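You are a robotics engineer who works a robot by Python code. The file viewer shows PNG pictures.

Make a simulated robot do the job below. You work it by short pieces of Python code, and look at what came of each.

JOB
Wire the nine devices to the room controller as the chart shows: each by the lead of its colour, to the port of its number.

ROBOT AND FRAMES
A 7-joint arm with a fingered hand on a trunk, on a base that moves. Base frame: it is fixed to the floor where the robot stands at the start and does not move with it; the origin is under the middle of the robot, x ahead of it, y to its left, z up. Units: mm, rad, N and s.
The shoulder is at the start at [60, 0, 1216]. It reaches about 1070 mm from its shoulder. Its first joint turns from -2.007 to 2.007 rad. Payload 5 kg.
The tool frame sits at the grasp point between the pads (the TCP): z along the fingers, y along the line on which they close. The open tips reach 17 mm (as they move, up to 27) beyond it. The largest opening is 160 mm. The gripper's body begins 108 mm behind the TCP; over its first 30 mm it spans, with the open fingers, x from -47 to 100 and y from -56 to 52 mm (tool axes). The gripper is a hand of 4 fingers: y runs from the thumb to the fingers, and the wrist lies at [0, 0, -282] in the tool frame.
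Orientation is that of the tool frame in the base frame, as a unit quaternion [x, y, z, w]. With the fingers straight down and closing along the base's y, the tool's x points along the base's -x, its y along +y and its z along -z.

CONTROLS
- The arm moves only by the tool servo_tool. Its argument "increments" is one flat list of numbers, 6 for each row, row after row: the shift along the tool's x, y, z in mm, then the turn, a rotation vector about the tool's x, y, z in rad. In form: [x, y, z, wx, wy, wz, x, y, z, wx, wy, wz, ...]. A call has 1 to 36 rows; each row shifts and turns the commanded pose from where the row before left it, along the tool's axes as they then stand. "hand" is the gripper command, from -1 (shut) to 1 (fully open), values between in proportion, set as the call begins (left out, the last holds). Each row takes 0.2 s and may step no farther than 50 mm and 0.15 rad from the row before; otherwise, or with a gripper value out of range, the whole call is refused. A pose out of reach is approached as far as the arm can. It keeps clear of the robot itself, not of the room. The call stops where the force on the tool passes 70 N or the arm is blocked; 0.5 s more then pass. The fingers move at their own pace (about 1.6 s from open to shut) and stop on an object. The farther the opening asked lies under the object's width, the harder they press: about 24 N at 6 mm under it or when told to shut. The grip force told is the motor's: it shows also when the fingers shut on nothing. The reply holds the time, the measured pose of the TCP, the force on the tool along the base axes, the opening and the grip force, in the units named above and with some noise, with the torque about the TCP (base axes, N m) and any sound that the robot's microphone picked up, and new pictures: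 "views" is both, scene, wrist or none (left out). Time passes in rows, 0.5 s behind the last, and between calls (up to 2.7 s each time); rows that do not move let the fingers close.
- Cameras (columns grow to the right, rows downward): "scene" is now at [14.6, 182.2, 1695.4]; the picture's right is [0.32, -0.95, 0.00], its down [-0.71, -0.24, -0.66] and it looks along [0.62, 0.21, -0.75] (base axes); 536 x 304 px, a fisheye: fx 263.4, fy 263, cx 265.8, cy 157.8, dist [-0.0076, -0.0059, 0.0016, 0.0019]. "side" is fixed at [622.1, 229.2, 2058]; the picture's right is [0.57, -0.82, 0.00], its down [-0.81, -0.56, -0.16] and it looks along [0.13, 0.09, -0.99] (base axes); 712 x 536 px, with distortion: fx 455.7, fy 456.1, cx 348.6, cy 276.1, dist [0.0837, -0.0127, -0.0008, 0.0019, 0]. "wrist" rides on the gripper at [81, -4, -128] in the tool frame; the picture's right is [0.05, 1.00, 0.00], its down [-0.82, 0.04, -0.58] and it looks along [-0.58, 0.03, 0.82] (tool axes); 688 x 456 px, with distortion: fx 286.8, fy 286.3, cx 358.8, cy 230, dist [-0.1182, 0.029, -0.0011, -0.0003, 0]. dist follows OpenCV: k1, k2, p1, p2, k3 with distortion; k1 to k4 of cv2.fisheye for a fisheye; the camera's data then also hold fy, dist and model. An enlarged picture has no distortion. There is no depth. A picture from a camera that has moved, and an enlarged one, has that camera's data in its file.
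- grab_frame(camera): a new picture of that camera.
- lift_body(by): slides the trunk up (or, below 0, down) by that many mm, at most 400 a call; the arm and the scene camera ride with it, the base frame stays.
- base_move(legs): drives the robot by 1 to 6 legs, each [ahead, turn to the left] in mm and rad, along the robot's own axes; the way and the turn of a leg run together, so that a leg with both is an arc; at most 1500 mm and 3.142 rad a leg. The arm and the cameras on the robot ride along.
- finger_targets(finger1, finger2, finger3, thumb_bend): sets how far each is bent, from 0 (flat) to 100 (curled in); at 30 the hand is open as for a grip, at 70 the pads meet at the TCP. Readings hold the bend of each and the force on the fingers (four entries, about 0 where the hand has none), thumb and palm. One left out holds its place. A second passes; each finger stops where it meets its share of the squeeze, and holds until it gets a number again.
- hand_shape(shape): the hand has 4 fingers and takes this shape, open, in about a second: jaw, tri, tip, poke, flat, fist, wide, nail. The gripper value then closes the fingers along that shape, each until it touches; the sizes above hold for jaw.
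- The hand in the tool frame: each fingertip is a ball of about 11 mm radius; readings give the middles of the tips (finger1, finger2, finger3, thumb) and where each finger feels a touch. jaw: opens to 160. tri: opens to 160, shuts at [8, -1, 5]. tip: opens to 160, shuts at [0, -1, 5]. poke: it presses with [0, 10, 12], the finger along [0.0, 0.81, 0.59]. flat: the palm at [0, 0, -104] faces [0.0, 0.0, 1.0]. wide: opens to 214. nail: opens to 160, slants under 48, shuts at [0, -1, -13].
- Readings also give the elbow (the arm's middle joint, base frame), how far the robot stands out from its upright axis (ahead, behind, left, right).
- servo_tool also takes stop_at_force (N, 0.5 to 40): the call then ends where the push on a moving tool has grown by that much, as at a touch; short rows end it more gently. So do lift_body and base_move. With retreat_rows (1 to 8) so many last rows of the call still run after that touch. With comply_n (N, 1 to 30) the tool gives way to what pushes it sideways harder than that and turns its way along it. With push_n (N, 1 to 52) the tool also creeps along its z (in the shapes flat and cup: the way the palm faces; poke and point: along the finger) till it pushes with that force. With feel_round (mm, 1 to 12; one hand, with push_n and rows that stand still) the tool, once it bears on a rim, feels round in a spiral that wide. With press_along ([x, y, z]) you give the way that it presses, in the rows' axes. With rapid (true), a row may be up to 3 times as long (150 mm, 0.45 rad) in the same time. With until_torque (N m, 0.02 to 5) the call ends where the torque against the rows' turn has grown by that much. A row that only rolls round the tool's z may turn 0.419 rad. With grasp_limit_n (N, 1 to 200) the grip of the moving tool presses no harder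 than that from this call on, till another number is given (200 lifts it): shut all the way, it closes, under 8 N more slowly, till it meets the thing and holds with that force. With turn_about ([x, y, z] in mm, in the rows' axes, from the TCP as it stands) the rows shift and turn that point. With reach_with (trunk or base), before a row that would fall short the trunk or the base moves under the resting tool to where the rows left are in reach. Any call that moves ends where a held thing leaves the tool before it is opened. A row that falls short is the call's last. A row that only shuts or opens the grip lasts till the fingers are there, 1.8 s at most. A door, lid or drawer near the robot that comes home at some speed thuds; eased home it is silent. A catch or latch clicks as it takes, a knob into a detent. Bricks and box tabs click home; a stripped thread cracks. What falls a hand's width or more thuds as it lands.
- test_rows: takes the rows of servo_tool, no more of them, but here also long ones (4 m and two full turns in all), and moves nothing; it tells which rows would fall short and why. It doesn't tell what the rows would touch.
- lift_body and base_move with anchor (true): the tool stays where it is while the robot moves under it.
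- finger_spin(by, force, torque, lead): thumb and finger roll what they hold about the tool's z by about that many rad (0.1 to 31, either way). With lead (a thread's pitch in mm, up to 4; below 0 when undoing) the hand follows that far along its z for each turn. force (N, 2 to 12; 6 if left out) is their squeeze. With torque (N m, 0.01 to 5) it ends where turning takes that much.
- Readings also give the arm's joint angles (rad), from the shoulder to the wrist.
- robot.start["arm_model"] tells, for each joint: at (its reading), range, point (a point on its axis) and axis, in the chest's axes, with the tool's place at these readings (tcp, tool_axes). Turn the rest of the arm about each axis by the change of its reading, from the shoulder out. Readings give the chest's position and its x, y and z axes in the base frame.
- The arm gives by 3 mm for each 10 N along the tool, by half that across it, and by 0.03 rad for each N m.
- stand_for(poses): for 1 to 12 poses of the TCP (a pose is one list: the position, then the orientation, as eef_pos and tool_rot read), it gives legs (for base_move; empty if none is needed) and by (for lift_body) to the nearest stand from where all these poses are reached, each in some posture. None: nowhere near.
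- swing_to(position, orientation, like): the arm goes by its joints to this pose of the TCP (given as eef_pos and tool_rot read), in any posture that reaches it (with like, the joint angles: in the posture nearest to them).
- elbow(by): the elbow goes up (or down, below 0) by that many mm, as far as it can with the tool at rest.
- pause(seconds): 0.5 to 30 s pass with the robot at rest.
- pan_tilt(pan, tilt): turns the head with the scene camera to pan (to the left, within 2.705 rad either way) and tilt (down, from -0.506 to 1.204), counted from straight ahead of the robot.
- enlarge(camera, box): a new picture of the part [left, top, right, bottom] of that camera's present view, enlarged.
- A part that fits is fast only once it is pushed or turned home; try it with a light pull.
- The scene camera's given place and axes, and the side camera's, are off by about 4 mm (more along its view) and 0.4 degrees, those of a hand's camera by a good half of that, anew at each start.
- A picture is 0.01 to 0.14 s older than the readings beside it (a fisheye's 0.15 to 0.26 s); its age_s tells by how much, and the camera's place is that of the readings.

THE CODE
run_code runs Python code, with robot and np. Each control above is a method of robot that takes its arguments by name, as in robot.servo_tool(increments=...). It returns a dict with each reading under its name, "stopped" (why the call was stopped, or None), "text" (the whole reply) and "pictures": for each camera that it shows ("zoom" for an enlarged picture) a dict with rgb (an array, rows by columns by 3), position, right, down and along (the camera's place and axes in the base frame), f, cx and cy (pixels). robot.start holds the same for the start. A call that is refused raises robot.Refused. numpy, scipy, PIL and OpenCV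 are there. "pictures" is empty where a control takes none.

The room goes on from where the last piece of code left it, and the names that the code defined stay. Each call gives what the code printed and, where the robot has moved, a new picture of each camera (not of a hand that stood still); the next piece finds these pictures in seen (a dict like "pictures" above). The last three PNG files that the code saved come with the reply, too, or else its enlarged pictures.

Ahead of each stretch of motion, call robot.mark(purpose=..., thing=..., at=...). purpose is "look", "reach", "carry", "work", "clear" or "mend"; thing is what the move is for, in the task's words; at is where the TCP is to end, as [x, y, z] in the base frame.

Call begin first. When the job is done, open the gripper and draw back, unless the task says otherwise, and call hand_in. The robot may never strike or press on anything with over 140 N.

Request:
begin()

```text
The code runs in /workdir/runs/start0.
time: 0.0
eef_pos: [454.5, 79.4, 1226.8]
tool_rot: [0.0, 1.0, 0.0, -0.001]
contact_force: [-0.9, 0.0, -0.3]
moment: [-0.03, -0.03, 0.01]
gripper_width: 160.0
grip_force: 0.1
shape: jaw
bend: [30.0, 30.0, 30.0, 30.0]
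finger forces: [0.0, 0.0, 0.0, 0.1, 0.0, 0.0]
fingertips: [[29.8, 90.2, 6.7], [-0.2, 89.8, 6.3], [-29.7, 90.1, 6.9], [0.2, -91.4, 4.0]]
joint angles: [0.019, -0.054, 0.209, 1.97, -0.407, 1.452, -1.803]
elbow: [76.1, 7.4, 1602.2]
trunk travel left (down, up): [-825.0, 165.0]
robot x, y, heading: [4.0, 0.1, -0.002]
stands out: [509.0, 302.0, 345.0, 345.0]
chest position: [-1.0, -0.2, 1215.9]
chest axes: [[1.0, 0.0, 0.0], [0.0, 1.0, -0.0001], [0.0, 0.0001, 1.0]]
head pan, tilt: [0.33, 0.853]
at 0 s; pictures: scene, wrist, side
```

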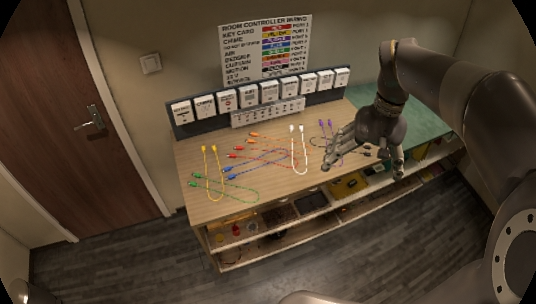

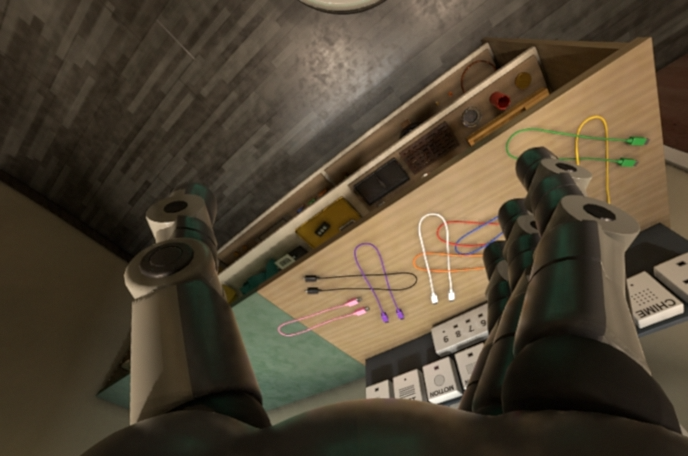

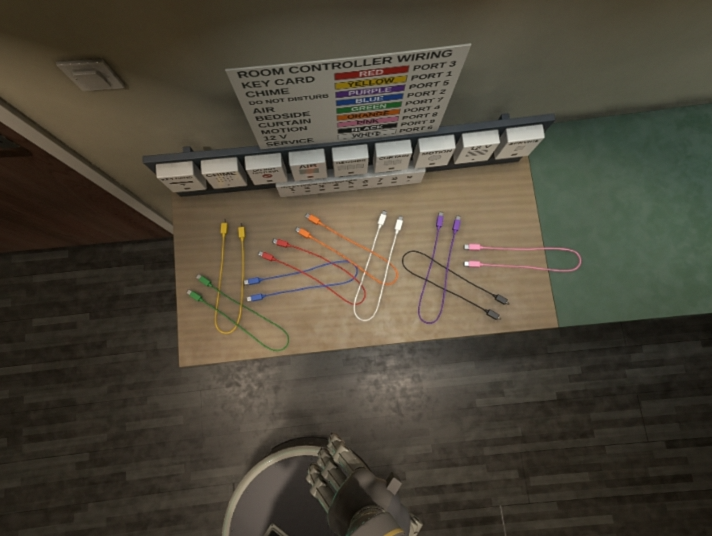

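```python
import json
print({k:(v if k not in ('pictures','text') else None) for k,v in robot.start.items()})
for k,p in robot.start['pictures'].items():
    print(k,{a:(b if a!='rgb' else b.shape) for a,b in p.items()})
r=robot.enlarge(camera='side',box=[220,35,480,160])
r=robot.enlarge(camera='side',box=[140,120,350,220])
r=robot.enlarge(camera='side',box=[350,100,560,200])
print(r['text'])
print({a:(b if a!='rgb' else b.shape) for a,b in r['pictures']['zoom'].items()})
```

```text
{'stopped': None, 'text': None, 'time': 0.0, 'eef_pos': [454.5, 79.4, 1226.8], 'tool_rot': [0.0, 1.0, 0.0, -0.001], 'contact_force': [-0.9, 0.0, -0.3], 'moment': [-0.03, -0.03, 0.01], 'gripper_width': 160.0, 'grip_force': 0.1, 'shape': 'jaw', 'bend': [30.0, 30.0, 30.0, 30.0], 'finger forces': [0.0, 0.0, 0.0, 0.1, 0.0, 0.0], 'fingertips': [[29.8, 90.2, 6.7], [-0.2, 89.8, 6.3], [-29.7, 90.1, 6.9], [0.2, -91.4, 4.0]], 'joint angles': [0.019, -0.054, 0.209, 1.97, -0.407, 1.452, -1.803], 'elbow': [76.1, 7.4, 1602.2], 'trunk travel left (down, up)': [-825.0, 165.0], 'robot x, y, heading': [4.0, 0.1, -0.002], 'stands out': [509.0, 302.0, 345.0, 345.0], 'chest position': [-1.0, -0.2, 1215.9], 'chest axes': [[1.0, 0.0, 0.0], [0.0, 1.0, -0.0001], [0.0, 0.0001, 1.0]], 'head pan, tilt': [0.33, 0.853], 'pictures': None, 'arm_model': {'at': [0.01902, -0.05463, 0.20996, 1.9696, -0.40614, 1.45264, -1.8024], 'range': [[-1.95477, 1.95477], [-0.31416, 2.70526], [-2.56563, 2.56563], [0.03491, 2.56563], [-2.86234, 2.86234], [-2.86234, 2.86234], [-3.00197, 3.00197]], 'point': [[60.0, -0.1, -99.9], [60.0, -0.1, 0.1], [53.6, 0.0, 116.0], [77.6, 7.8, 388.5], [207.0, 32.7, 383.1], [454.2, 79.4, 292.6], [454.2, 79.4, 222.6]], 'axis': [[0.0, 0.0001, -1.0], [0.019, 0.9998, 0.0001], [-0.0545, 0.001, 0.9985], [-0.1895, 0.9818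, -0.0113], [0.9246, 0.1746, -0.3386], [0.1986, 0.8428, -0.5002], [0.0, 0.0, -1.0]], 'slides': [False, False, False, False, False, False, False], 'tcp': [454.2, 79.4, 10.9], 'tool_axes': [[-1.0, -0.0001, 0.0], [-0.0001, 1.0, 0.0], [0.0, 0.0, -1.0]]}}
scene {'position': array([  14.6,  182.2, 1695.4]), 'right': array([ 3.232e-01, -9.463e-01,  1.000e-04]), 'down': array([-0.7135, -0.2437, -0.6569]), 'along': array([ 0.6217,  0.2123, -0.754 ]), 'f': 263.4, 'cx': 265.8, 'cy': 157.8, 'fy': 263.0, 'dist': array([-0.0076, -0.0059,  0.0016,  0.0019]), 'model': 'fisheye', 'age_s': 0.225, 'rgb': (304, 536, 3)}
wrist {'position': array([ 371.6,   75.6, 1353.8]), 'right': array([-0.0501,  0.9988,  0.001 ]), 'down': array([0.8156, 0.0403, 0.5772]), 'along': array([ 0.5764,  0.0297, -0.8166]), 'f': 286.8, 'cx': 358.8, 'cy': 230.0, 'fy': 286.3, 'dist': array([-0.1182,  0.029 , -0.0011, -0.0003,  0.    ]), 'model': 'radial', 'age_s': 0.014, 'rgb': (456, 688, 3)}
side {'position': array([ 622.1,  229.2, 2058. ]), 'right': array([ 0.5723, -0.82  ,  0.    ]), 'down': array([-0.8094, -0.5649, -0.1604]), 'along': array([ 0.1315,  0.0918, -0.9871]), 'f': 455.7, 'cx': 348.6, 'cy': 276.1, 'fy': 456.1, 'dist': array([ 0.0837, -0.0127, -0.0008,  0.0019,  0.    ]), 'model': 'radial', 'age_s': 0.019, 'rgb': (536, 712, 3)}
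3.46 times; it has an f, cx and cy of its own
{'position': array([ 622.1,  229.2, 2058. ]), 'right': array([ 0.5723, -0.82  ,  0.    ]), 'down': array([-0.8094, -0.5649, -0.1604]), 'along': array([ 0.1315,  0.0918, -0.9871]), 'f': 1577.9, 'cx': -4.5, 'cy': 698.8, 'age_s': 0.019, 'rgb': (539, 712, 3)}
at 0 s; pictures: 002_zoom.png, 003_zoom.png, 004_zoom.png
```

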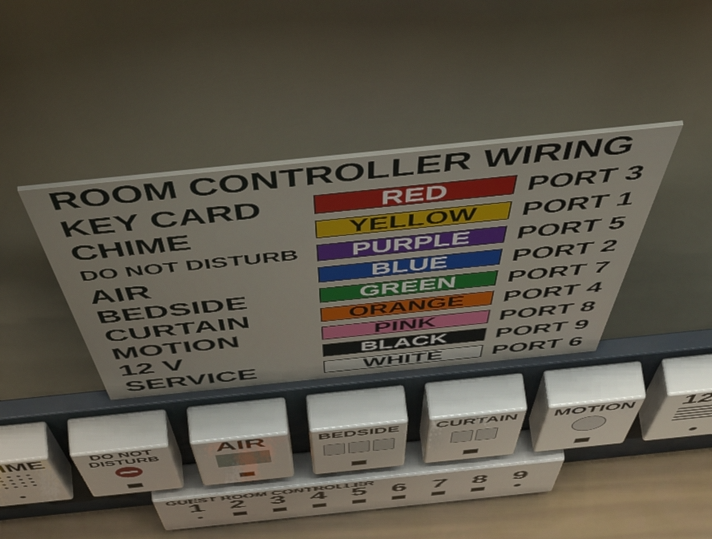

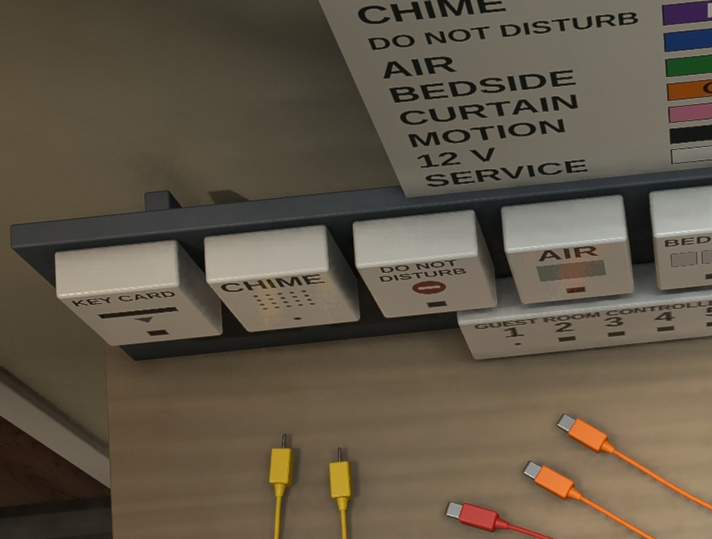

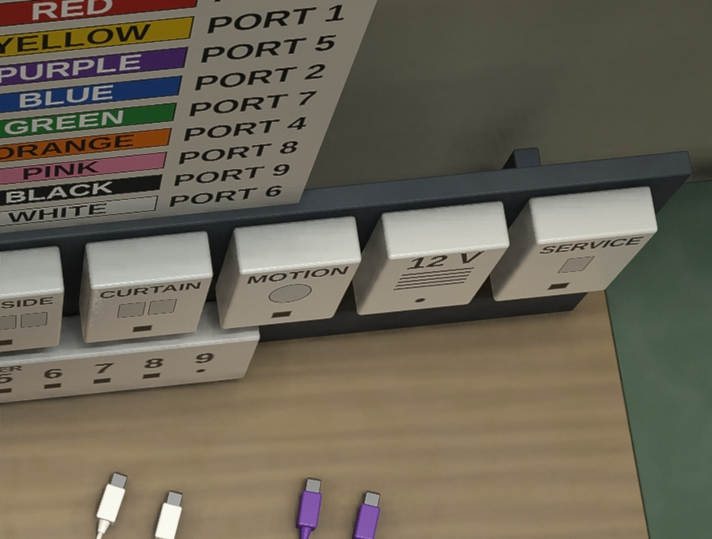

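```python
import cv2, os
from PIL import Image
from scipy.spatial.transform import Rotation as Rot
Z={}
def zoom(cam,box,name=None):
    r=robot.enlarge(camera=cam,box=[float(b) for b in box])
    p=r['pictures']['zoom']
    if name: Z[name]=p
    return p
zoom('side',[180,200,320,305],'L')
zoom('side',[340,190,480,295],'M')
zoom('side',[440,225,560,325],'R')
print(os.listdir('.'))
```

```text
['now.json', '.link', '.new', '.mark', '.shown', 'printed.txt', 'pics']
at 0 s; pictures: 005_zoom.png, 006_zoom.png, 007_zoom.png
```

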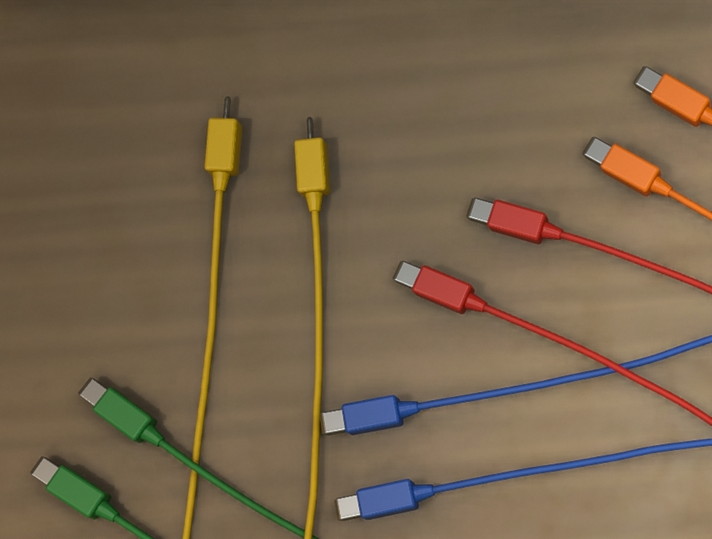

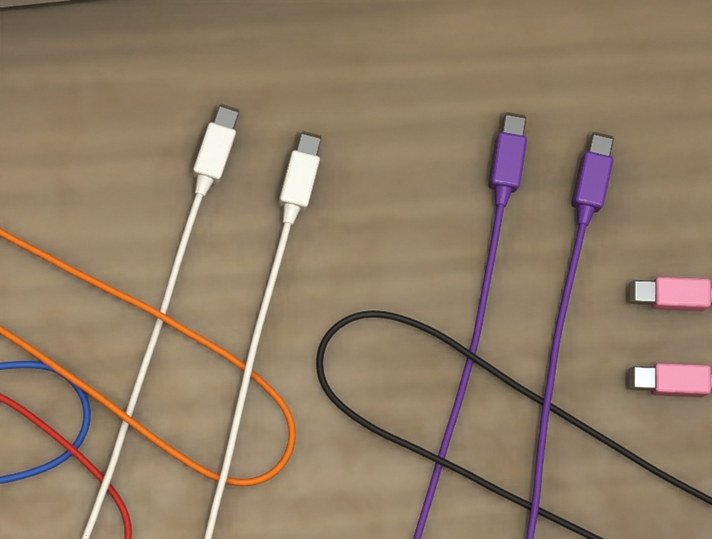

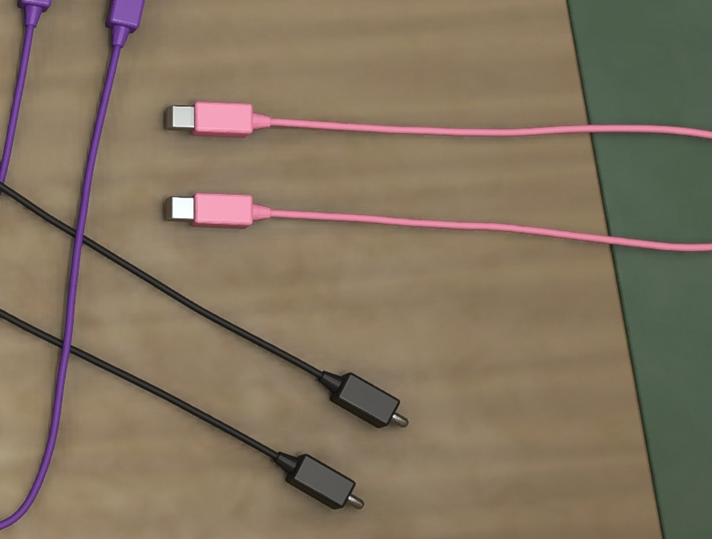

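```python
zoom('scene',[160,60,270,140],'sL')
zoom('scene',[250,55,360,135],'sR')
zoom('scene',[180,110,330,210],'sT')
```

```text
at 0 s; pictures: 008_zoom.png, 009_zoom.png, 010_zoom.png
```

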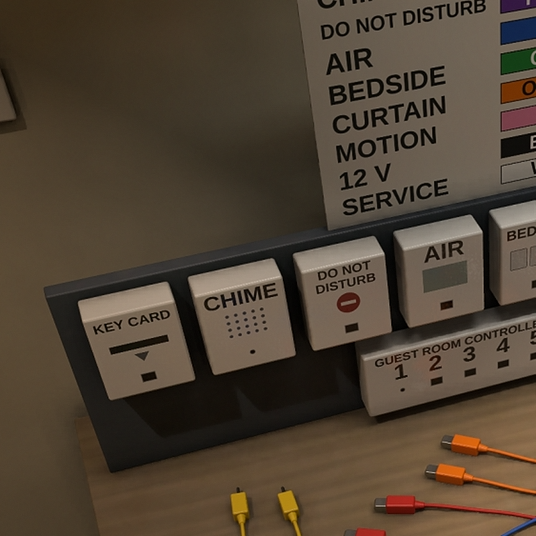

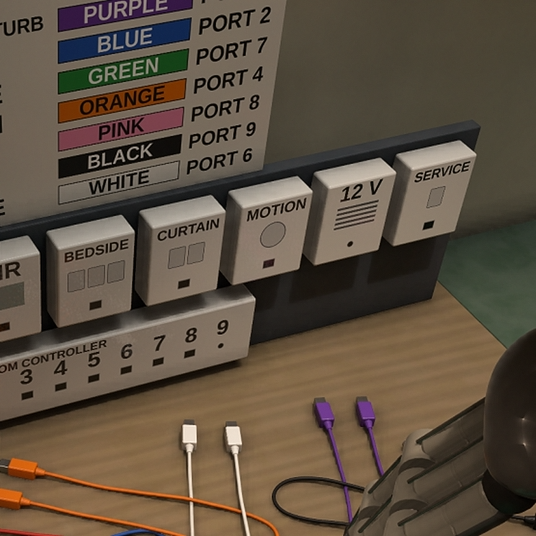

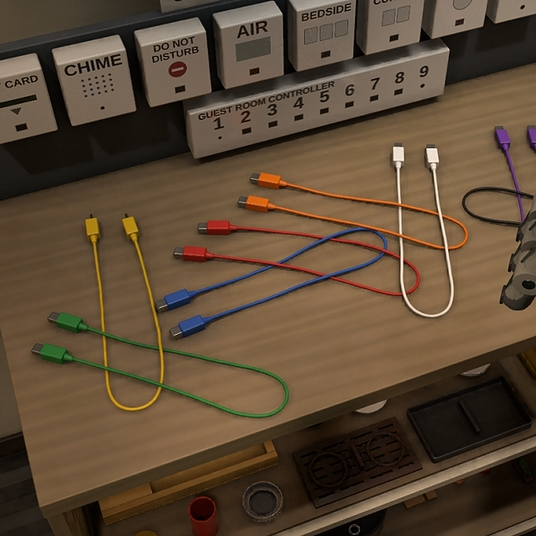

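```python
def up(p,box,s,name):
    im=p['rgb'][box[1]:box[3],box[0]:box[2]]
    im=cv2.resize(im,None,fx=s,fy=s,interpolation=cv2.INTER_CUBIC)
    Image.fromarray(im).save(name)
p=zoom('side',[200,275,260,335]); print(p['f'],p['rgb'].shape)
p=zoom('side',[325,245,405,305]); print(p['f'],p['rgb'].shape)
p=zoom('side',[400,245,480,305]); print(p['f'],p['rgb'].shape)
```

```text
4110.2 (539, 712, 3)
4061.2 (539, 712, 3)
4104.7 (539, 712, 3)
at 0 s; pictures: 011_zoom.png, 012_zoom.png, 013_zoom.png
```

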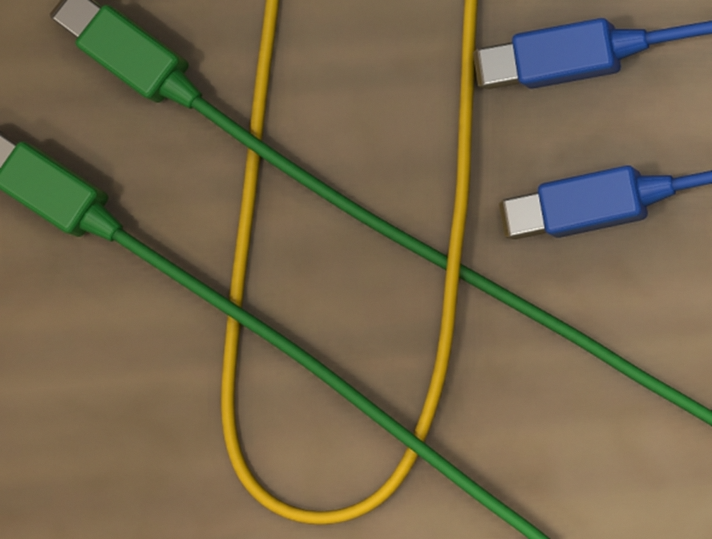

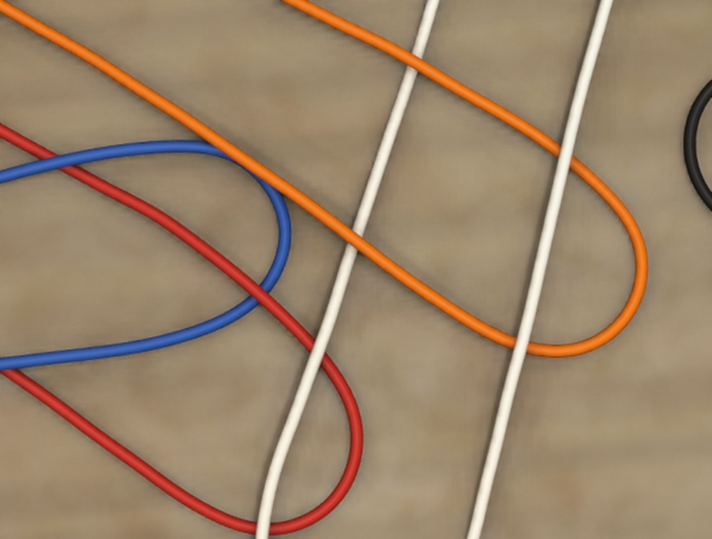

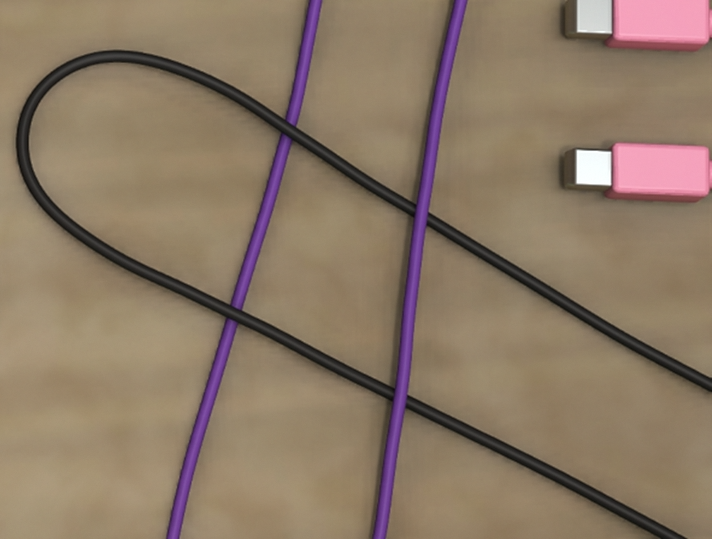

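```python
def ray(p,u,v):
    fx=p['f']; fy=p.get('fy',fx)
    if 'dist' in p and p.get('model') in('radial','fisheye'):
        K=np.array([[fx,0,p['cx']],[0,fy,p['cy']],[0,0,1.]])
        pt=np.array([[[u,v]]],float)
        if p['model']=='fisheye': n=cv2.fisheye.undistortPoints(pt,K,np.array(p['dist'],float))[0,0]
        else: n=cv2.undistortPointsIter(pt,K,np.array(p['dist'],float),None,None,(3,50,1e-9))[0,0]
    else: n=((u-p['cx'])/fx,(v-p['cy'])/fy)
    d=n[0]*np.array(p['right'])+n[1]*np.array(p['down'])+np.array(p['along'])
    return np.array(p['position'],float),d/np.linalg.norm(d)
def proj(p,X):
    X=np.atleast_2d(np.array(X,float))-p['position']
    c=np.stack([X@p['right'],X@p['down'],X@p['along']],1)
    fx=p['f']; fy=p.get('fy',fx)
    K=np.array([[fx,0,p['cx']],[0,fy,p['cy']],[0,0,1.]])
    if 'dist' in p and p.get('model')=='fisheye':
        o=cv2.fisheye.projectPoints(c.reshape(-1,1,3),np.zeros(3),np.zeros(3),K,np.array(p['dist'],float))[0][:,0]
    elif 'dist' in p and p.get('model')=='radial':
        o=cv2.projectPoints(c.reshape(-1,1,3),np.zeros(3),np.zeros(3),K,np.array(p['dist'],float))[0][:,0]
    else:
        o=np.stack([fx*c[:,0]/c[:,2]+p['cx'],fy*c[:,1]/c[:,2]+p['cy']],1)
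    return o if len(o)>1 else o[0]
def tri(rays):
    A=np.zeros((3,3));b=np.zeros(3)
    for o,d in rays:
        M=np.eye(3)-np.outer(d,d);A+=M;b+=M@o
    X=np.linalg.solve(A,b)
    return X,[float(np.linalg.norm(np.cross(X-o,d))) for o,d in rays]
def onz(p,u,v,z):
    o,d=ray(p,u,v); return o+d*(z-o[2])/d[2]
np.set_printoptions(precision=2,suppress=True,linewidth=160)
zoom('side',[160,145,280,205],'b1')
zoom('side',[265,140,385,200],'b2')
zoom('side',[345,130,465,195],'b3')
zoom('side',[430,120,550,180],'b4')
for k in ['b1','b2','b3','b4']:
    print(k,Z[k]['f'])
Image.fromarray(np.vstack([np.hstack([Z['b1']['rgb'],Z['b2']['rgb']]),np.hstack([Z['b3']['rgb'],Z['b4']['rgb']])])).save('m.png')
```

```text
b1 2748.9
b2 2715.6
b3 2726.6
b4 2775.4
at 0 s; pictures: m.png
```

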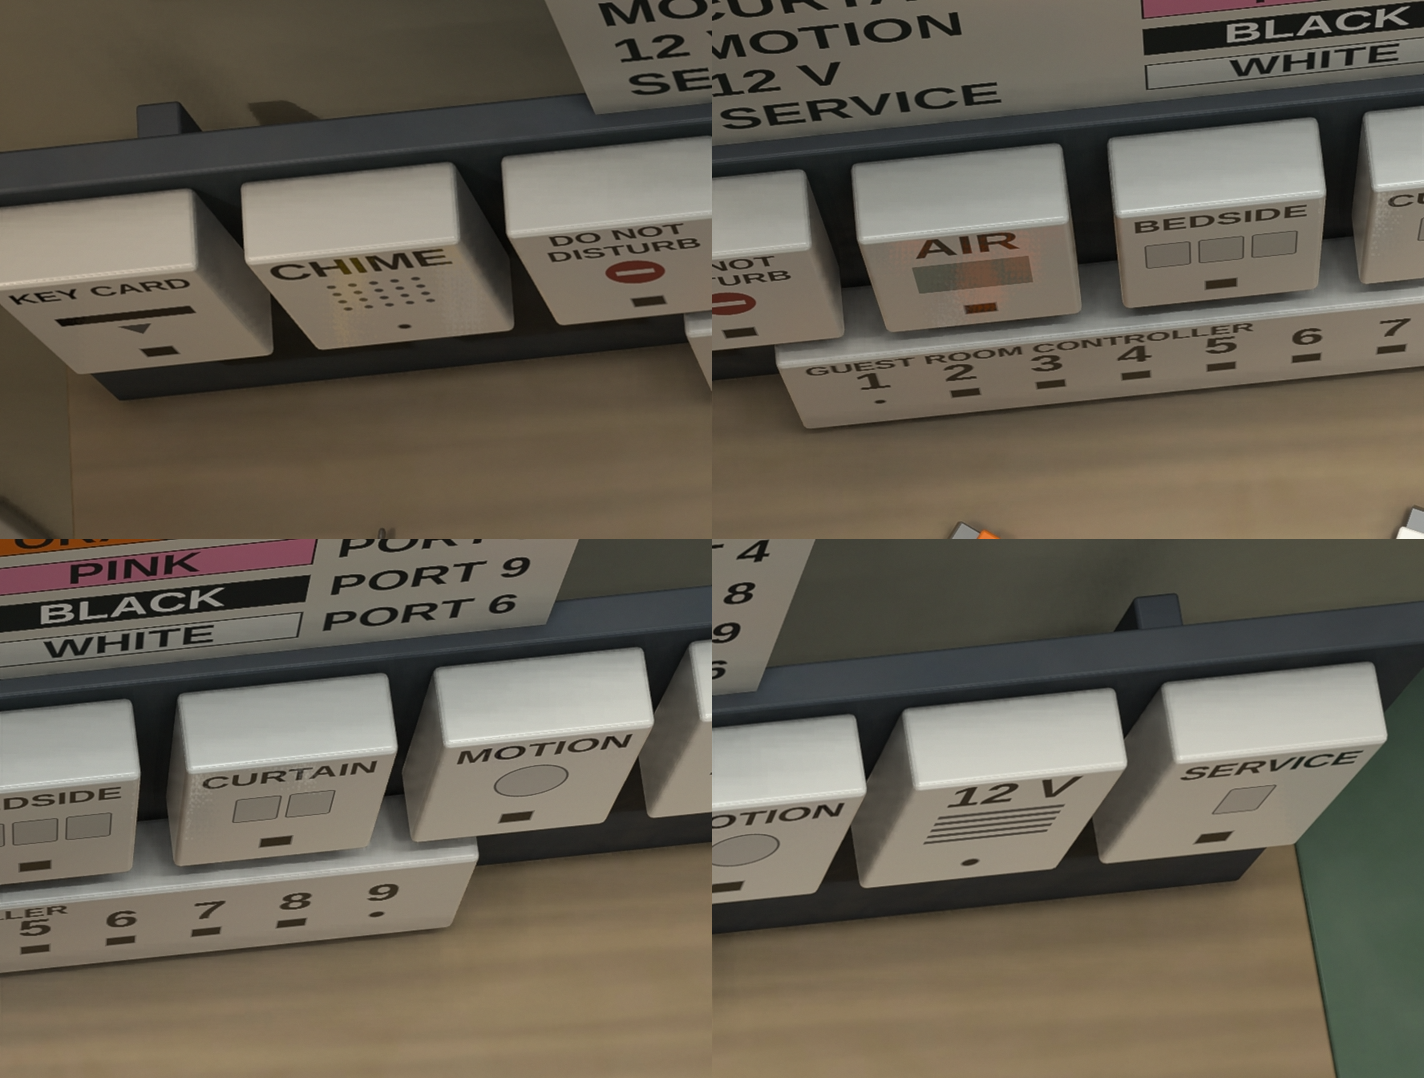

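```python
zoom('scene',[168,78,252,135],'c1')
zoom('scene',[226,72,310,130],'c2')
zoom('scene',[275,60,358,118],'c3')
Image.fromarray(np.hstack([Z[k]['rgb'] for k in ['c1','c2','c3']])).save('m.png')
print([Z[k]['f'] for k in ['c1','c2','c3']])
zoom('wrist',[360,300,500,410],'w1')
zoom('wrist',[600,240,688,335],'w2')
zoom('wrist',[290,240,470,340],'w3')
zoom('wrist',[560,100,670,200],'w4')
Image.fromarray(np.vstack([np.hstack([Z['w1']['rgb'],Z['w2']['rgb']]),np.hstack([Z['w3']['rgb'],Z['w4']['rgb']])])).save('m2.png')
print(Z['w1']['rgb'].shape)
```

```text
[1527.2, 1604.4, 1531.6]
(452, 688, 3)
at 0 s; pictures: m.png, m2.png
```

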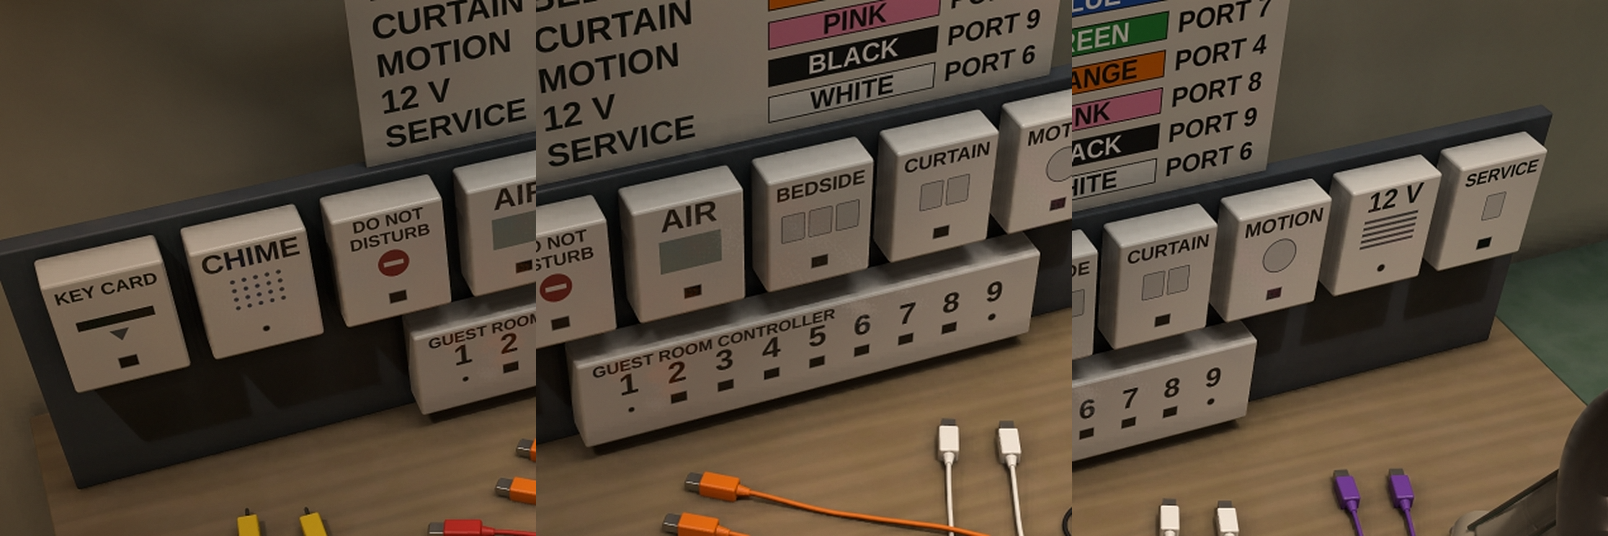

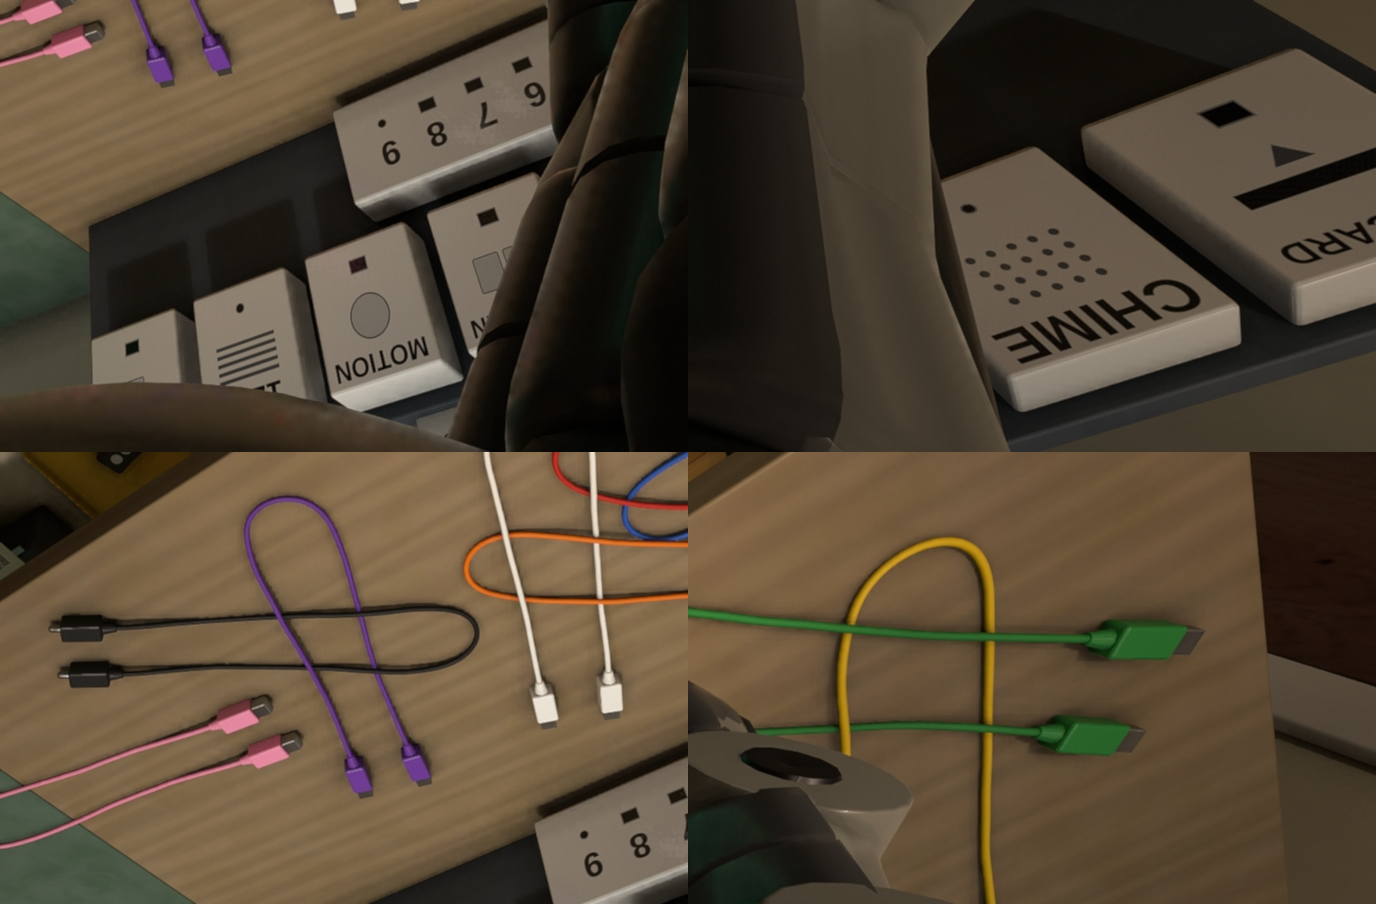

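```python
from scipy import ndimage as ndi
def blob(p,u,v,r=22,full=False):
    g=p['rgb'].astype(float).mean(2)
    u0,v0=int(round(u)),int(round(v))
    x0,y0=max(u0-r,0),max(v0-r,0)
    w=g[y0:v0+r+1,x0:u0+r+1]
    c=g[max(v0-2,0):v0+3,max(u0-2,0):u0+3].min()
    bg=np.percentile(w,70)
    th=(c+bg)/2
    lab,n=ndi.label(w<th)
    # nearest component
    best=None
    for i in range(1,n+1):
        yy,xx=np.nonzero(lab==i)
        d=np.min(np.hypot(xx+x0-u,yy+y0-v))
        if len(xx)>3 and (best is None or d<best[0]): best=(d,i)
    m=ndi.binary_dilation(lab==best[1],iterations=1)
    inner=np.median(w[lab==best[1]])
    wt=np.clip((bg-w)/(bg-inner),0,1)*m
    yy,xx=np.mgrid[:w.shape[0],:w.shape[1]]
    cu,cv=(wt*xx).sum()/wt.sum()+x0,(wt*yy).sum()/wt.sum()+y0
    if full: return cu,cv,wt,x0,y0
    return cu,cv
obs={
 'D1':[('b1',160,351),('c1',128,361),('w2',1226-688,114)],
 'D2':[('b1',404,326),('c1',266,328),('w2',968-688,209)],
 'D3':[('b1',648,301),('c1',398,296)],
 'D4':[('b2',980-712,308),('c2',693-536,291)],
 'D5':[('b2',1221-712,283),('c2',819-536,261)],
 'D6':[('b3',275,841-539),('c2',941-536,231),('w1',487,217)],
 'D7':[('b3',515,816-539),('c3',1273-1072,293),('w1',358,264)],
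 'D8':[('b4',970-712,861-539),('c3',1380-1072,268),('w1',240,308)],
 'D9':[('b4',1213-712,837-539),('c3',1483-1072,243),('w1',132,347)],
 'P1':[('b2',880-712,401),('c2',631-536,409)],
 'P2':[('b2',965-712,392),('c2',678-536,397)],
 'P3':[('b2',1050-712,384),('c2',725-536,385)],
 'P4':[('b2',1135-712,375),('c2',771-536,373)],
 'P5':[('b2',1221-712,366),('c2',817-536,362)],
 'P6':[('b3',120,940-539),('c2',861-536,350),('w1',522,65)],
 'P7':[('b3',205,931-539),('c2',905-536,339),('w1',473,85)],
 'P8':[('b3',291,923-539),('c2',949-536,328),('w1',428,104)],
 'P9':[('b3',376,914-539),('c2',991-536,317),('w1',382,123)],
}
OBS={}
S0={}
for k,l in obs.items():
    OBS[k]=[(Z[n],)+blob(Z[n],u,v) for n,u,v in l]
    X,e=tri([ray(p,u,v) for p,u,v in OBS[k][:2]])
    S0[k]=X
    s=''
    if len(l)>2:
        X2,e2=tri([ray(p,u,v) for p,u,v in OBS[k]]); s=f'{X2} {np.array(e2)}'
    print(k,X,np.array(e),s)
```

```text
D1 [717.73 796.32 954.04] [5.7 5.7] [718.3  798.95 948.38] [5.46 6.88 3.51]
D2 [785.77 718.99 952.9 ] [5.6 5.6] [786.37 721.18 947.76] [5.6  6.5  3.44]
D3 [854.   641.53 951.89] [5.49 5.49] 
D4 [922.25 563.89 951.05] [5.59 5.59] 
D5 [990.75 486.04 949.88] [5.59 5.59] 
D6 [1059.3   408.05  948.82] [5.62 5.62] [1060.34  409.49  945.01] [6.53 5.33 3.32]
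D7 [1128.1   329.67  947.63] [5.5 5.5] [1129.18  331.06  944.23] [6.65 4.87 3.36]
D8 [1196.89  251.25  946.65] [5.52 5.52] [1198.18  252.52  943.5 ] [6.76 4.68 3.24]
D9 [1265.88  172.65  945.63] [5.56 5.56] [1267.28  173.84  942.77] [6.91 4.5  3.2 ]
P1 [885.04 605.5  852.89] [6.26 6.26] 
P2 [911.43 575.66 852.42] [6.25 6.25] 
P3 [937.63 545.77 851.95] [6.29 6.29] 
P4 [963.95 515.91 851.53] [6.27 6.27] 
P5 [990.33 485.95 851.06] [6.29 6.29] 
P6 [1016.64  455.96  850.57] [6.3 6.3] [1017.57  457.37  846.16] [7.   6.26 3.41]
P7 [1043.02  425.98  850.15] [6.32 6.32] [1044.02  427.37  845.82] [7.1  6.17 3.42]
P8 [1069.39  395.94  849.69] [6.3 6.3] [1070.46  397.27  845.47] [7.15 6.05 3.38]
P9 [1095.78  365.85  849.29] [6.3 6.3] [1096.96  367.15  845.12] [7.21 5.97 3.35]
at 0 s; pictures: none, as the robot has not moved
```

```python
zoom('scene',[182,140,242,196],'d1')
zoom('scene',[215,122,275,178],'d2')
zoom('scene',[282,108,342,164],'d3')
Image.fromarray(np.hstack([Z[k]['rgb'] for k in ['d1','d2','d3']])).save('m.png')
zoom('wrist',[335,290,410,330],'w5')
zoom('wrist',[296,262,350,302],'w6')
zoom('wrist',[605,128,660,175],'w7')
zoom('wrist',[415,280,470,312],'w8')
Image.fromarray(np.vstack([np.hstack([Z['w5']['rgb'],Z['w6']['rgb']]),np.hstack([Z['w7']['rgb'],Z['w8']['rgb']])])).save('m2.png')
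```

```text
at 0 s; pictures: m.png, m2.png
```

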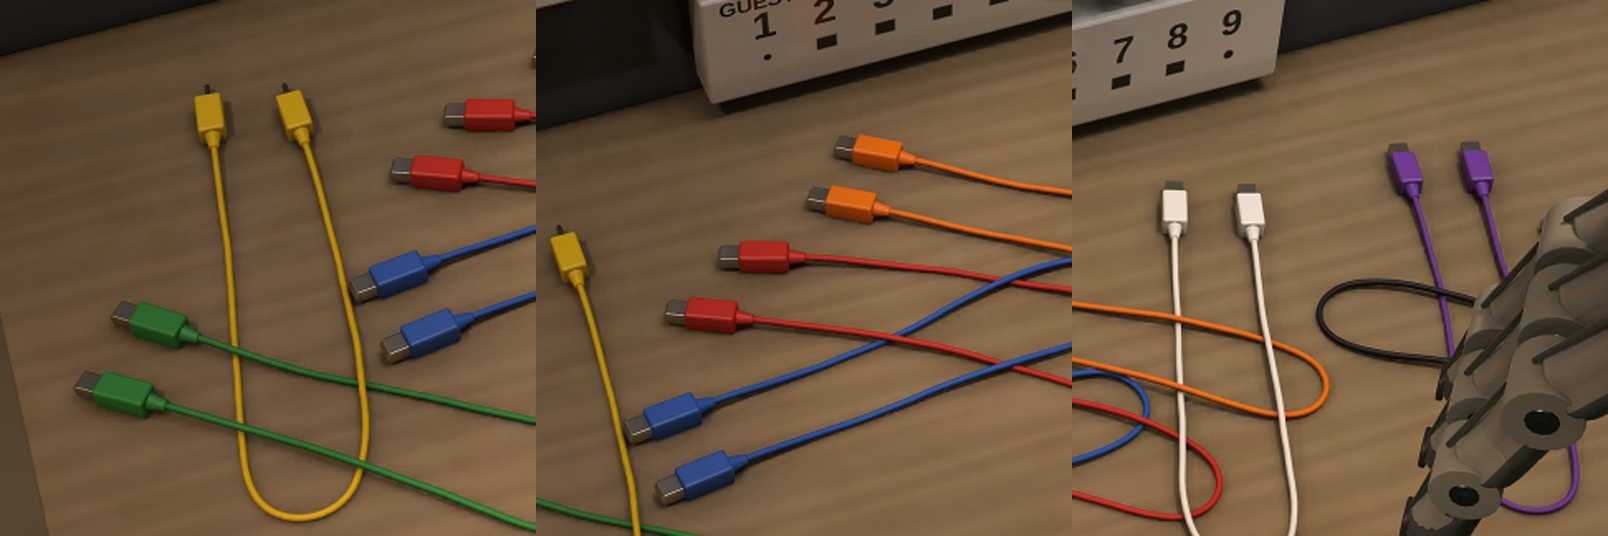

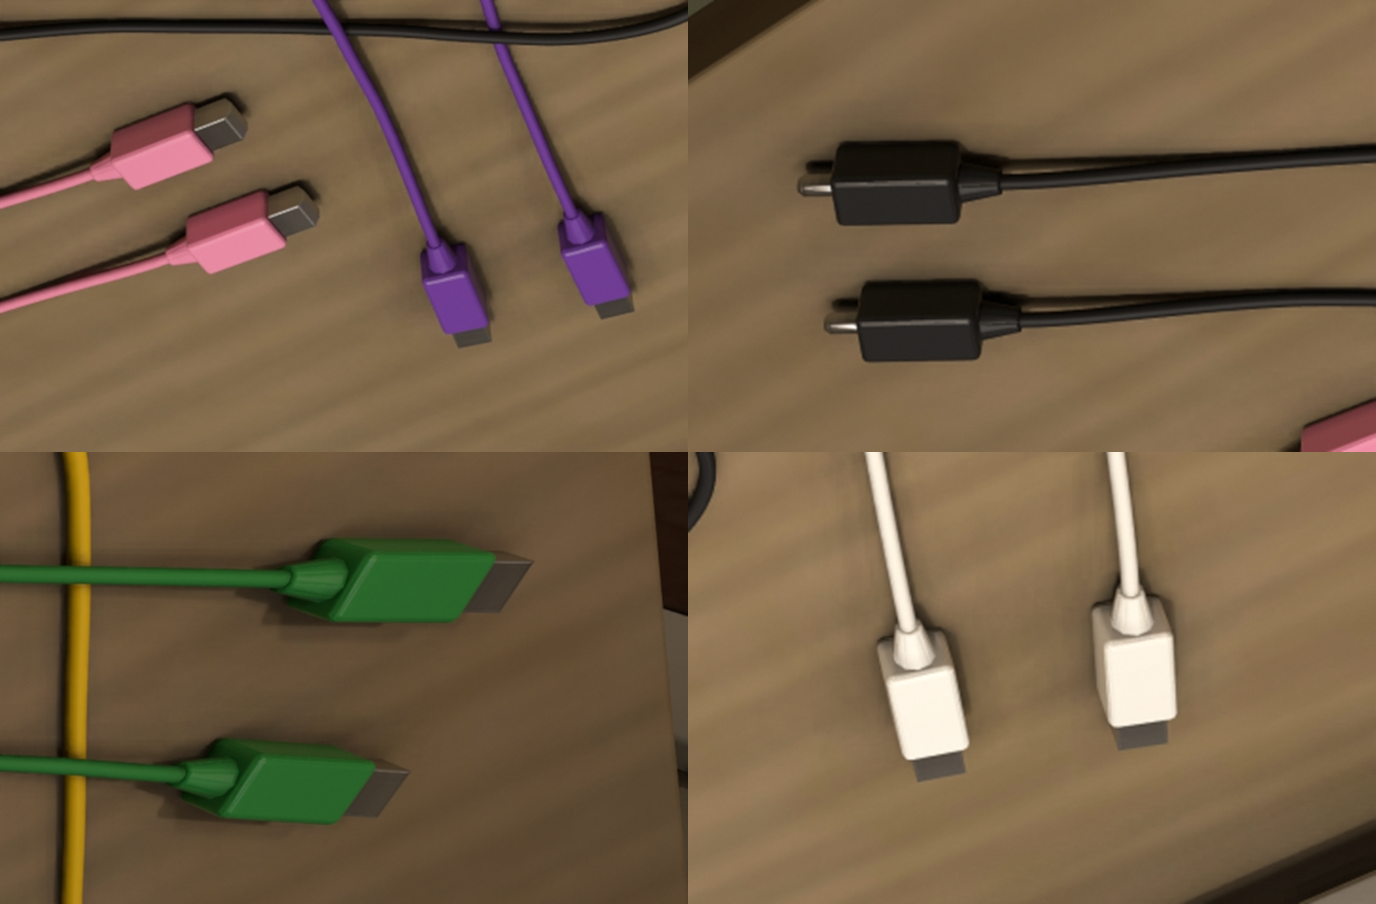

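```python
pl={
 'yellow1':[('L',223,146),('d1',210,113)],
 'yellow2':[('L',311,167),('d1',295,111)],
 'green1':[('L',123,415),('d1',158,325),('w7',300,780-452)],
 'green2':[('L',76,492),('d1',123,394),('w7',400,580-452)],
 'blue1':[('L',372,414),('d1',397,274)],
 'blue2':[('L',387,498),('d1',430,336)],
 'red1':[('L',517,221),('d1',490,115)],
 'red2':[('L',443,288),('d1',437,173)],
 'orange1':[('L',680,99),('d2',878-536,153)],
 'orange2':[('L',631,168),('d2',850-536,204)],
 'white1':[('M',214,152),('d3',1174-1072,209),('w8',1134-688,660-452)],
 'white2':[('M',300,180),('d3',1250-1072,213),('w8',923-688,695-452)],
 'purple1':[('M',508,163),('d3',1406-1072,169),('w5',595,259)],
 'purple2':[('M',594,182),('d3',1477-1072,167),('w5',455,289)],
 'pink1':[('R',223,119),('w5',236,231)],
 'pink2':[('R',223,211),('w5',163,145)],
 'black1':[('R',365,400),('w6',920-688,321)],
 'black2':[('R',321,481),('w6',896-688,183)],
}
for k,l in pl.items():
    OBS[k]=[(Z[n],u,v) for n,u,v in l]
    X,e=tri([ray(p,u,v) for p,u,v in OBS[k]]); S0[k]=X
    print(k,X,np.array(e))
from scipy.optimize import least_squares
def camname(p):
    pos=np.array(p['position'])
    return 'side' if pos[2]>2000 else ('scene' if pos[2]>1600 else 'wrist')
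def corrp(p,c):
    q=dict(p); R=Rot.from_rotvec(c[3:6]).as_matrix()
    q['position']=np.array(p['position'])+c[:3]
    for a in('right','down','along'): q[a]=R@np.array(p[a])
    return q
def model(x):
    P={}
    ox,oy,th,zp,zd,sp,sd,dv,du,zt=x[18:28]
    U=np.array([np.sin(th),-np.cos(th),0]);V=np.array([np.cos(th),np.sin(th),0])
    O=np.array([ox,oy,0])
    for i in range(9):
        P[f'P{i+1}']=O+U*sp*(i-4)+[0,0,zp]
        P[f'D{i+1}']=O+U*(sd*(i-4)+du)+V*dv+[0,0,zd]
    for j,k in enumerate(pl): P[k]=np.array([x[28+2*j],x[29+2*j],zt])
    return P
def res(x):
    C={'side':x[0:6],'scene':x[6:12],'wrist':x[12:18]}
    P=model(x);r=[]
    for k,l in OBS.items():
        for p,u,v in l:
            q=corrp(p,C[camname(p)])
            r+=list((proj(q,P[k])-[u,v])/(0.5 if k[0] in 'DP' else 2.))
    for n,s in(('side',1),('scene',1),('wrist',.55)):
        r+=list(C[n][:3]/(3*s))+list(C[n][3:]/(0.005*s))
    return np.array(r)
x0=np.r_[np.zeros(18),990,486,0.72,848,946,40,104,0,0,795,np.concatenate([S0[k][:2] for k in pl])]
sol=least_squares(res,x0,x_scale='jac')
x=sol.x
print(sol.cost,len(sol.fun))
for i in range(3): print(x[6*i:6*i+3],x[6*i+3:6*i+6]*1000)
print(x[18:28], x[20])
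cov=np.linalg.inv(sol.jac.T@sol.jac); print(np.sqrt(np.diag(cov))[18:28])
```

```text
yellow1 [697.17 711.63 821.91] [6.89 6.89]
yellow2 [715.45 665.02 821.46] [6.5 6.5]
green1 [547.49 666.75 816.36] [6.75 6.51 2.79]
green2 [501.08 662.05 814.74] [6.1  7.17 2.42]
blue1 [625.76 558.27 814.99] [6.72 6.72]
blue2 [594.08 524.91 811.66] [6.35 6.35]
red1 [756.39 556.94 814.15] [6.15 6.15]
red2 [703.26 568.12 814.09] [6.45 6.45]
orange1 [863.31 524.08 813.72] [5.97 5.97]
orange2 [816.24 524.25 812.75] [6.67 6.67]
white1 [973.51 368.11 808.86] [7.44 6.66 3.99]
white2 [987.54 320.6  808.37] [7.81 6.21 3.65]
purple1 [1061.3   232.33  809.35] [8.32 6.53 4.3 ]
purple2 [1079.69  187.9   808.64] [8.69 6.55 4.39]
pink1 [1055.94  110.74  804.14] [5.86 5.86]
pink2 [1014.78   85.01  804.55] [6.14 6.14]
black1 [974.29 -27.55 804.15] [5.45 5.45]
black2 [926.55 -31.25 803.78] [5.36 5.36]
26.123751626622244 194
[-0.17  1.84 -2.44] [ 6.58  0.29 -1.15]
[-1.71  1.74  1.94] [-7.47  1.65  0.85]
[ 0.57 -1.08  0.15] [ 1.43 -1.66  0.05]
[992.99 490.39   0.71 843.73 943.66  40.04 104.09   0.07   0.05 806.93] 0.7131512314381887
[3.46 2.65 0.   3.74 3.29 0.18 0.45 0.33 0.1  3.74]
at 0 s; pictures: none, as the robot has not moved
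```

```python
CAL={'side':x[0:6].copy(),'scene':x[6:12].copy(),'wrist':x[12:18].copy()}
TH=x[20]; O=np.array([x[18],x[19],0.]); U=np.array([np.sin(TH),-np.cos(TH),0]);V=np.array([np.cos(TH),np.sin(TH),0]); ZZ=np.array([0,0,1.])
def toB(X): X=np.array(X,float)-O; return np.stack([X@U,X@V,X@ZZ],-1)
def frB(b): b=np.array(b,float); return O+b[...,0:1]*U+b[...,1:2]*V+b[...,2:3]*ZZ
P=model(x)
for k in pl: print(k,toB(P[k]))
sd=corrp(robot.start['pictures']['side'],CAL['side'])
for n,(u,v) in {'FL':(179,366),'FR':(557,327),'BL':(173,196),'BR':(528,160),'greenF':(711,315)}.items(): print(n,toB(onz(sd,u,v,800)))
print('robot',toB([0,0,0]),'tcp',toB([454,79,1227]))
cs=lambda n:corrp(Z[n],CAL[camname(Z[n])])
for n,l in {'dev top front L (bedside)':[('b2',1116-712,217),('c2',757-536,179)],'dev top back L':[('b2',1109-712,140),('c2',752-536,160)],'dev bottom front L':[('b2',1124-712,307),('c2',769-536,291)],'dev bottom front R':[('b2',1318-712,287),('c2',867-536,266)],
  'ctrl TL':[('b2',778-712,368),('c2',575-536,367)],'ctrl BL':[('b2',806-712,428),('c2',591-536,446)],'ctrl BR':[('b3',449,926-539),('c2',1029-536,331)],'chart BL':[('b1',597,113),('c1',366,166)],'board BL':[('b1',121,400),('c1',79,488)]}.items():
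    X,e=tri([ray(cs(a),u,v) for a,u,v in l]); print(n,toB(X),np.array(e))
# top view
def topview(p,u0=-520,u1=720,v0=-520,v1=80,s=1.2,z=803):
    uu,vv=np.meshgrid(np.arange(u0,u1,1/s),np.arange(v1,v0,-1/s))
    X=frB(np.stack([uu,vv,np.full_like(uu,z)],-1)).reshape(-1,3)
    m=proj(p,X).reshape(uu.shape+(2,)).astype(np.float32)
    im=cv2.remap(p['rgb'],m[...,0],m[...,1],cv2.INTER_CUBIC)
    return im
def grid(im,u0,u1,v0,v1,s,step=100):
    im=im.copy()
    for u in range(int(np.ceil(u0/step))*step,int(u1),step):
        xx=int((u-u0)*s); cv2.line(im,(xx,0),(xx,8),(255,255,0),1); cv2.putText(im,str(u),(xx+2,20),0,0.4,(255,255,0),1)
        for v in range(int(np.ceil(v0/step))*step,int(v1),step):
            yy=int((v1-v)*s); cv2.drawMarker(im,(xx,yy),(0,255,255),cv2.MARKER_CROSS,6,1)
    for v in range(int(np.ceil(v0/step))*step,int(v1),step):
        yy=int((v1-v)*s); cv2.putText(im,str(v),(2,yy),0,0.4,(255,255,0),1)
    return im
Image.fromarray(grid(topview(sd),-520,720,-520,80,1.2)).save('m.png')
```

```text
yellow1 [-365.63  -70.04  806.93]
yellow2 [-317.8   -87.21  806.93]
green1 [-430.74 -214.05  806.93]
green2 [-455.96 -254.08  806.93]
blue1 [-295.   -229.02  806.93]
blue2 [-290.31 -276.31  806.93]
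red1 [-207.99 -130.95  806.93]
red2 [-251.44 -163.99  806.93]
orange1 [-112.71  -71.59  806.93]
orange2 [-143.77 -107.72  806.93]
white1 [ 78.52 -93.2  806.93]
white2 [ 123.56 -113.52  806.93]
purple1 [ 238.89 -115.02  806.93]
purple2 [ 284.18 -130.74  806.93]
pink1 [ 323.23 -198.98  806.93]
pink2 [ 315.79 -246.54  806.93]
black1 [ 373.94 -350.83  806.93]
black2 [ 345.42 -389.39  806.93]
FL [-509.24 -436.77  800.  ]
FR [ 509.8  -439.18  800.  ]
BL [-504.73   39.98  800.  ]
BR [511.82  37.18 800.  ]
greenF [ 900.34 -445.62  800.  ]
robot [ -278.75 -1071.83     0.  ] tcp [ -41.48 -676.78 1227.  ]
dev top front L (bedside) [ -45.83    1.51 1025.74] [4.25 4.25]
dev top back L [ -41.75   33.71 1022.38] [0.04 0.04]
dev bottom front L [-42.07   0.46 926.42] [0.41 0.41]
dev bottom front R [ 42.41   1.18 926.33] [0.66 0.66]
ctrl TL [-199.88    0.47  898.44] [1.11 1.11]
ctrl BL [-197.37   -0.79  817.91] [1.37 1.37]
ctrl BR [198.65  -0.23 817.21] [0.44 0.44]
chart BL [-209.61   43.4  1034.5 ] [0.47 0.47]
board BL [-483.42   35.44  800.44] [0.06 0.06]
at 0 s; pictures: m.png
```

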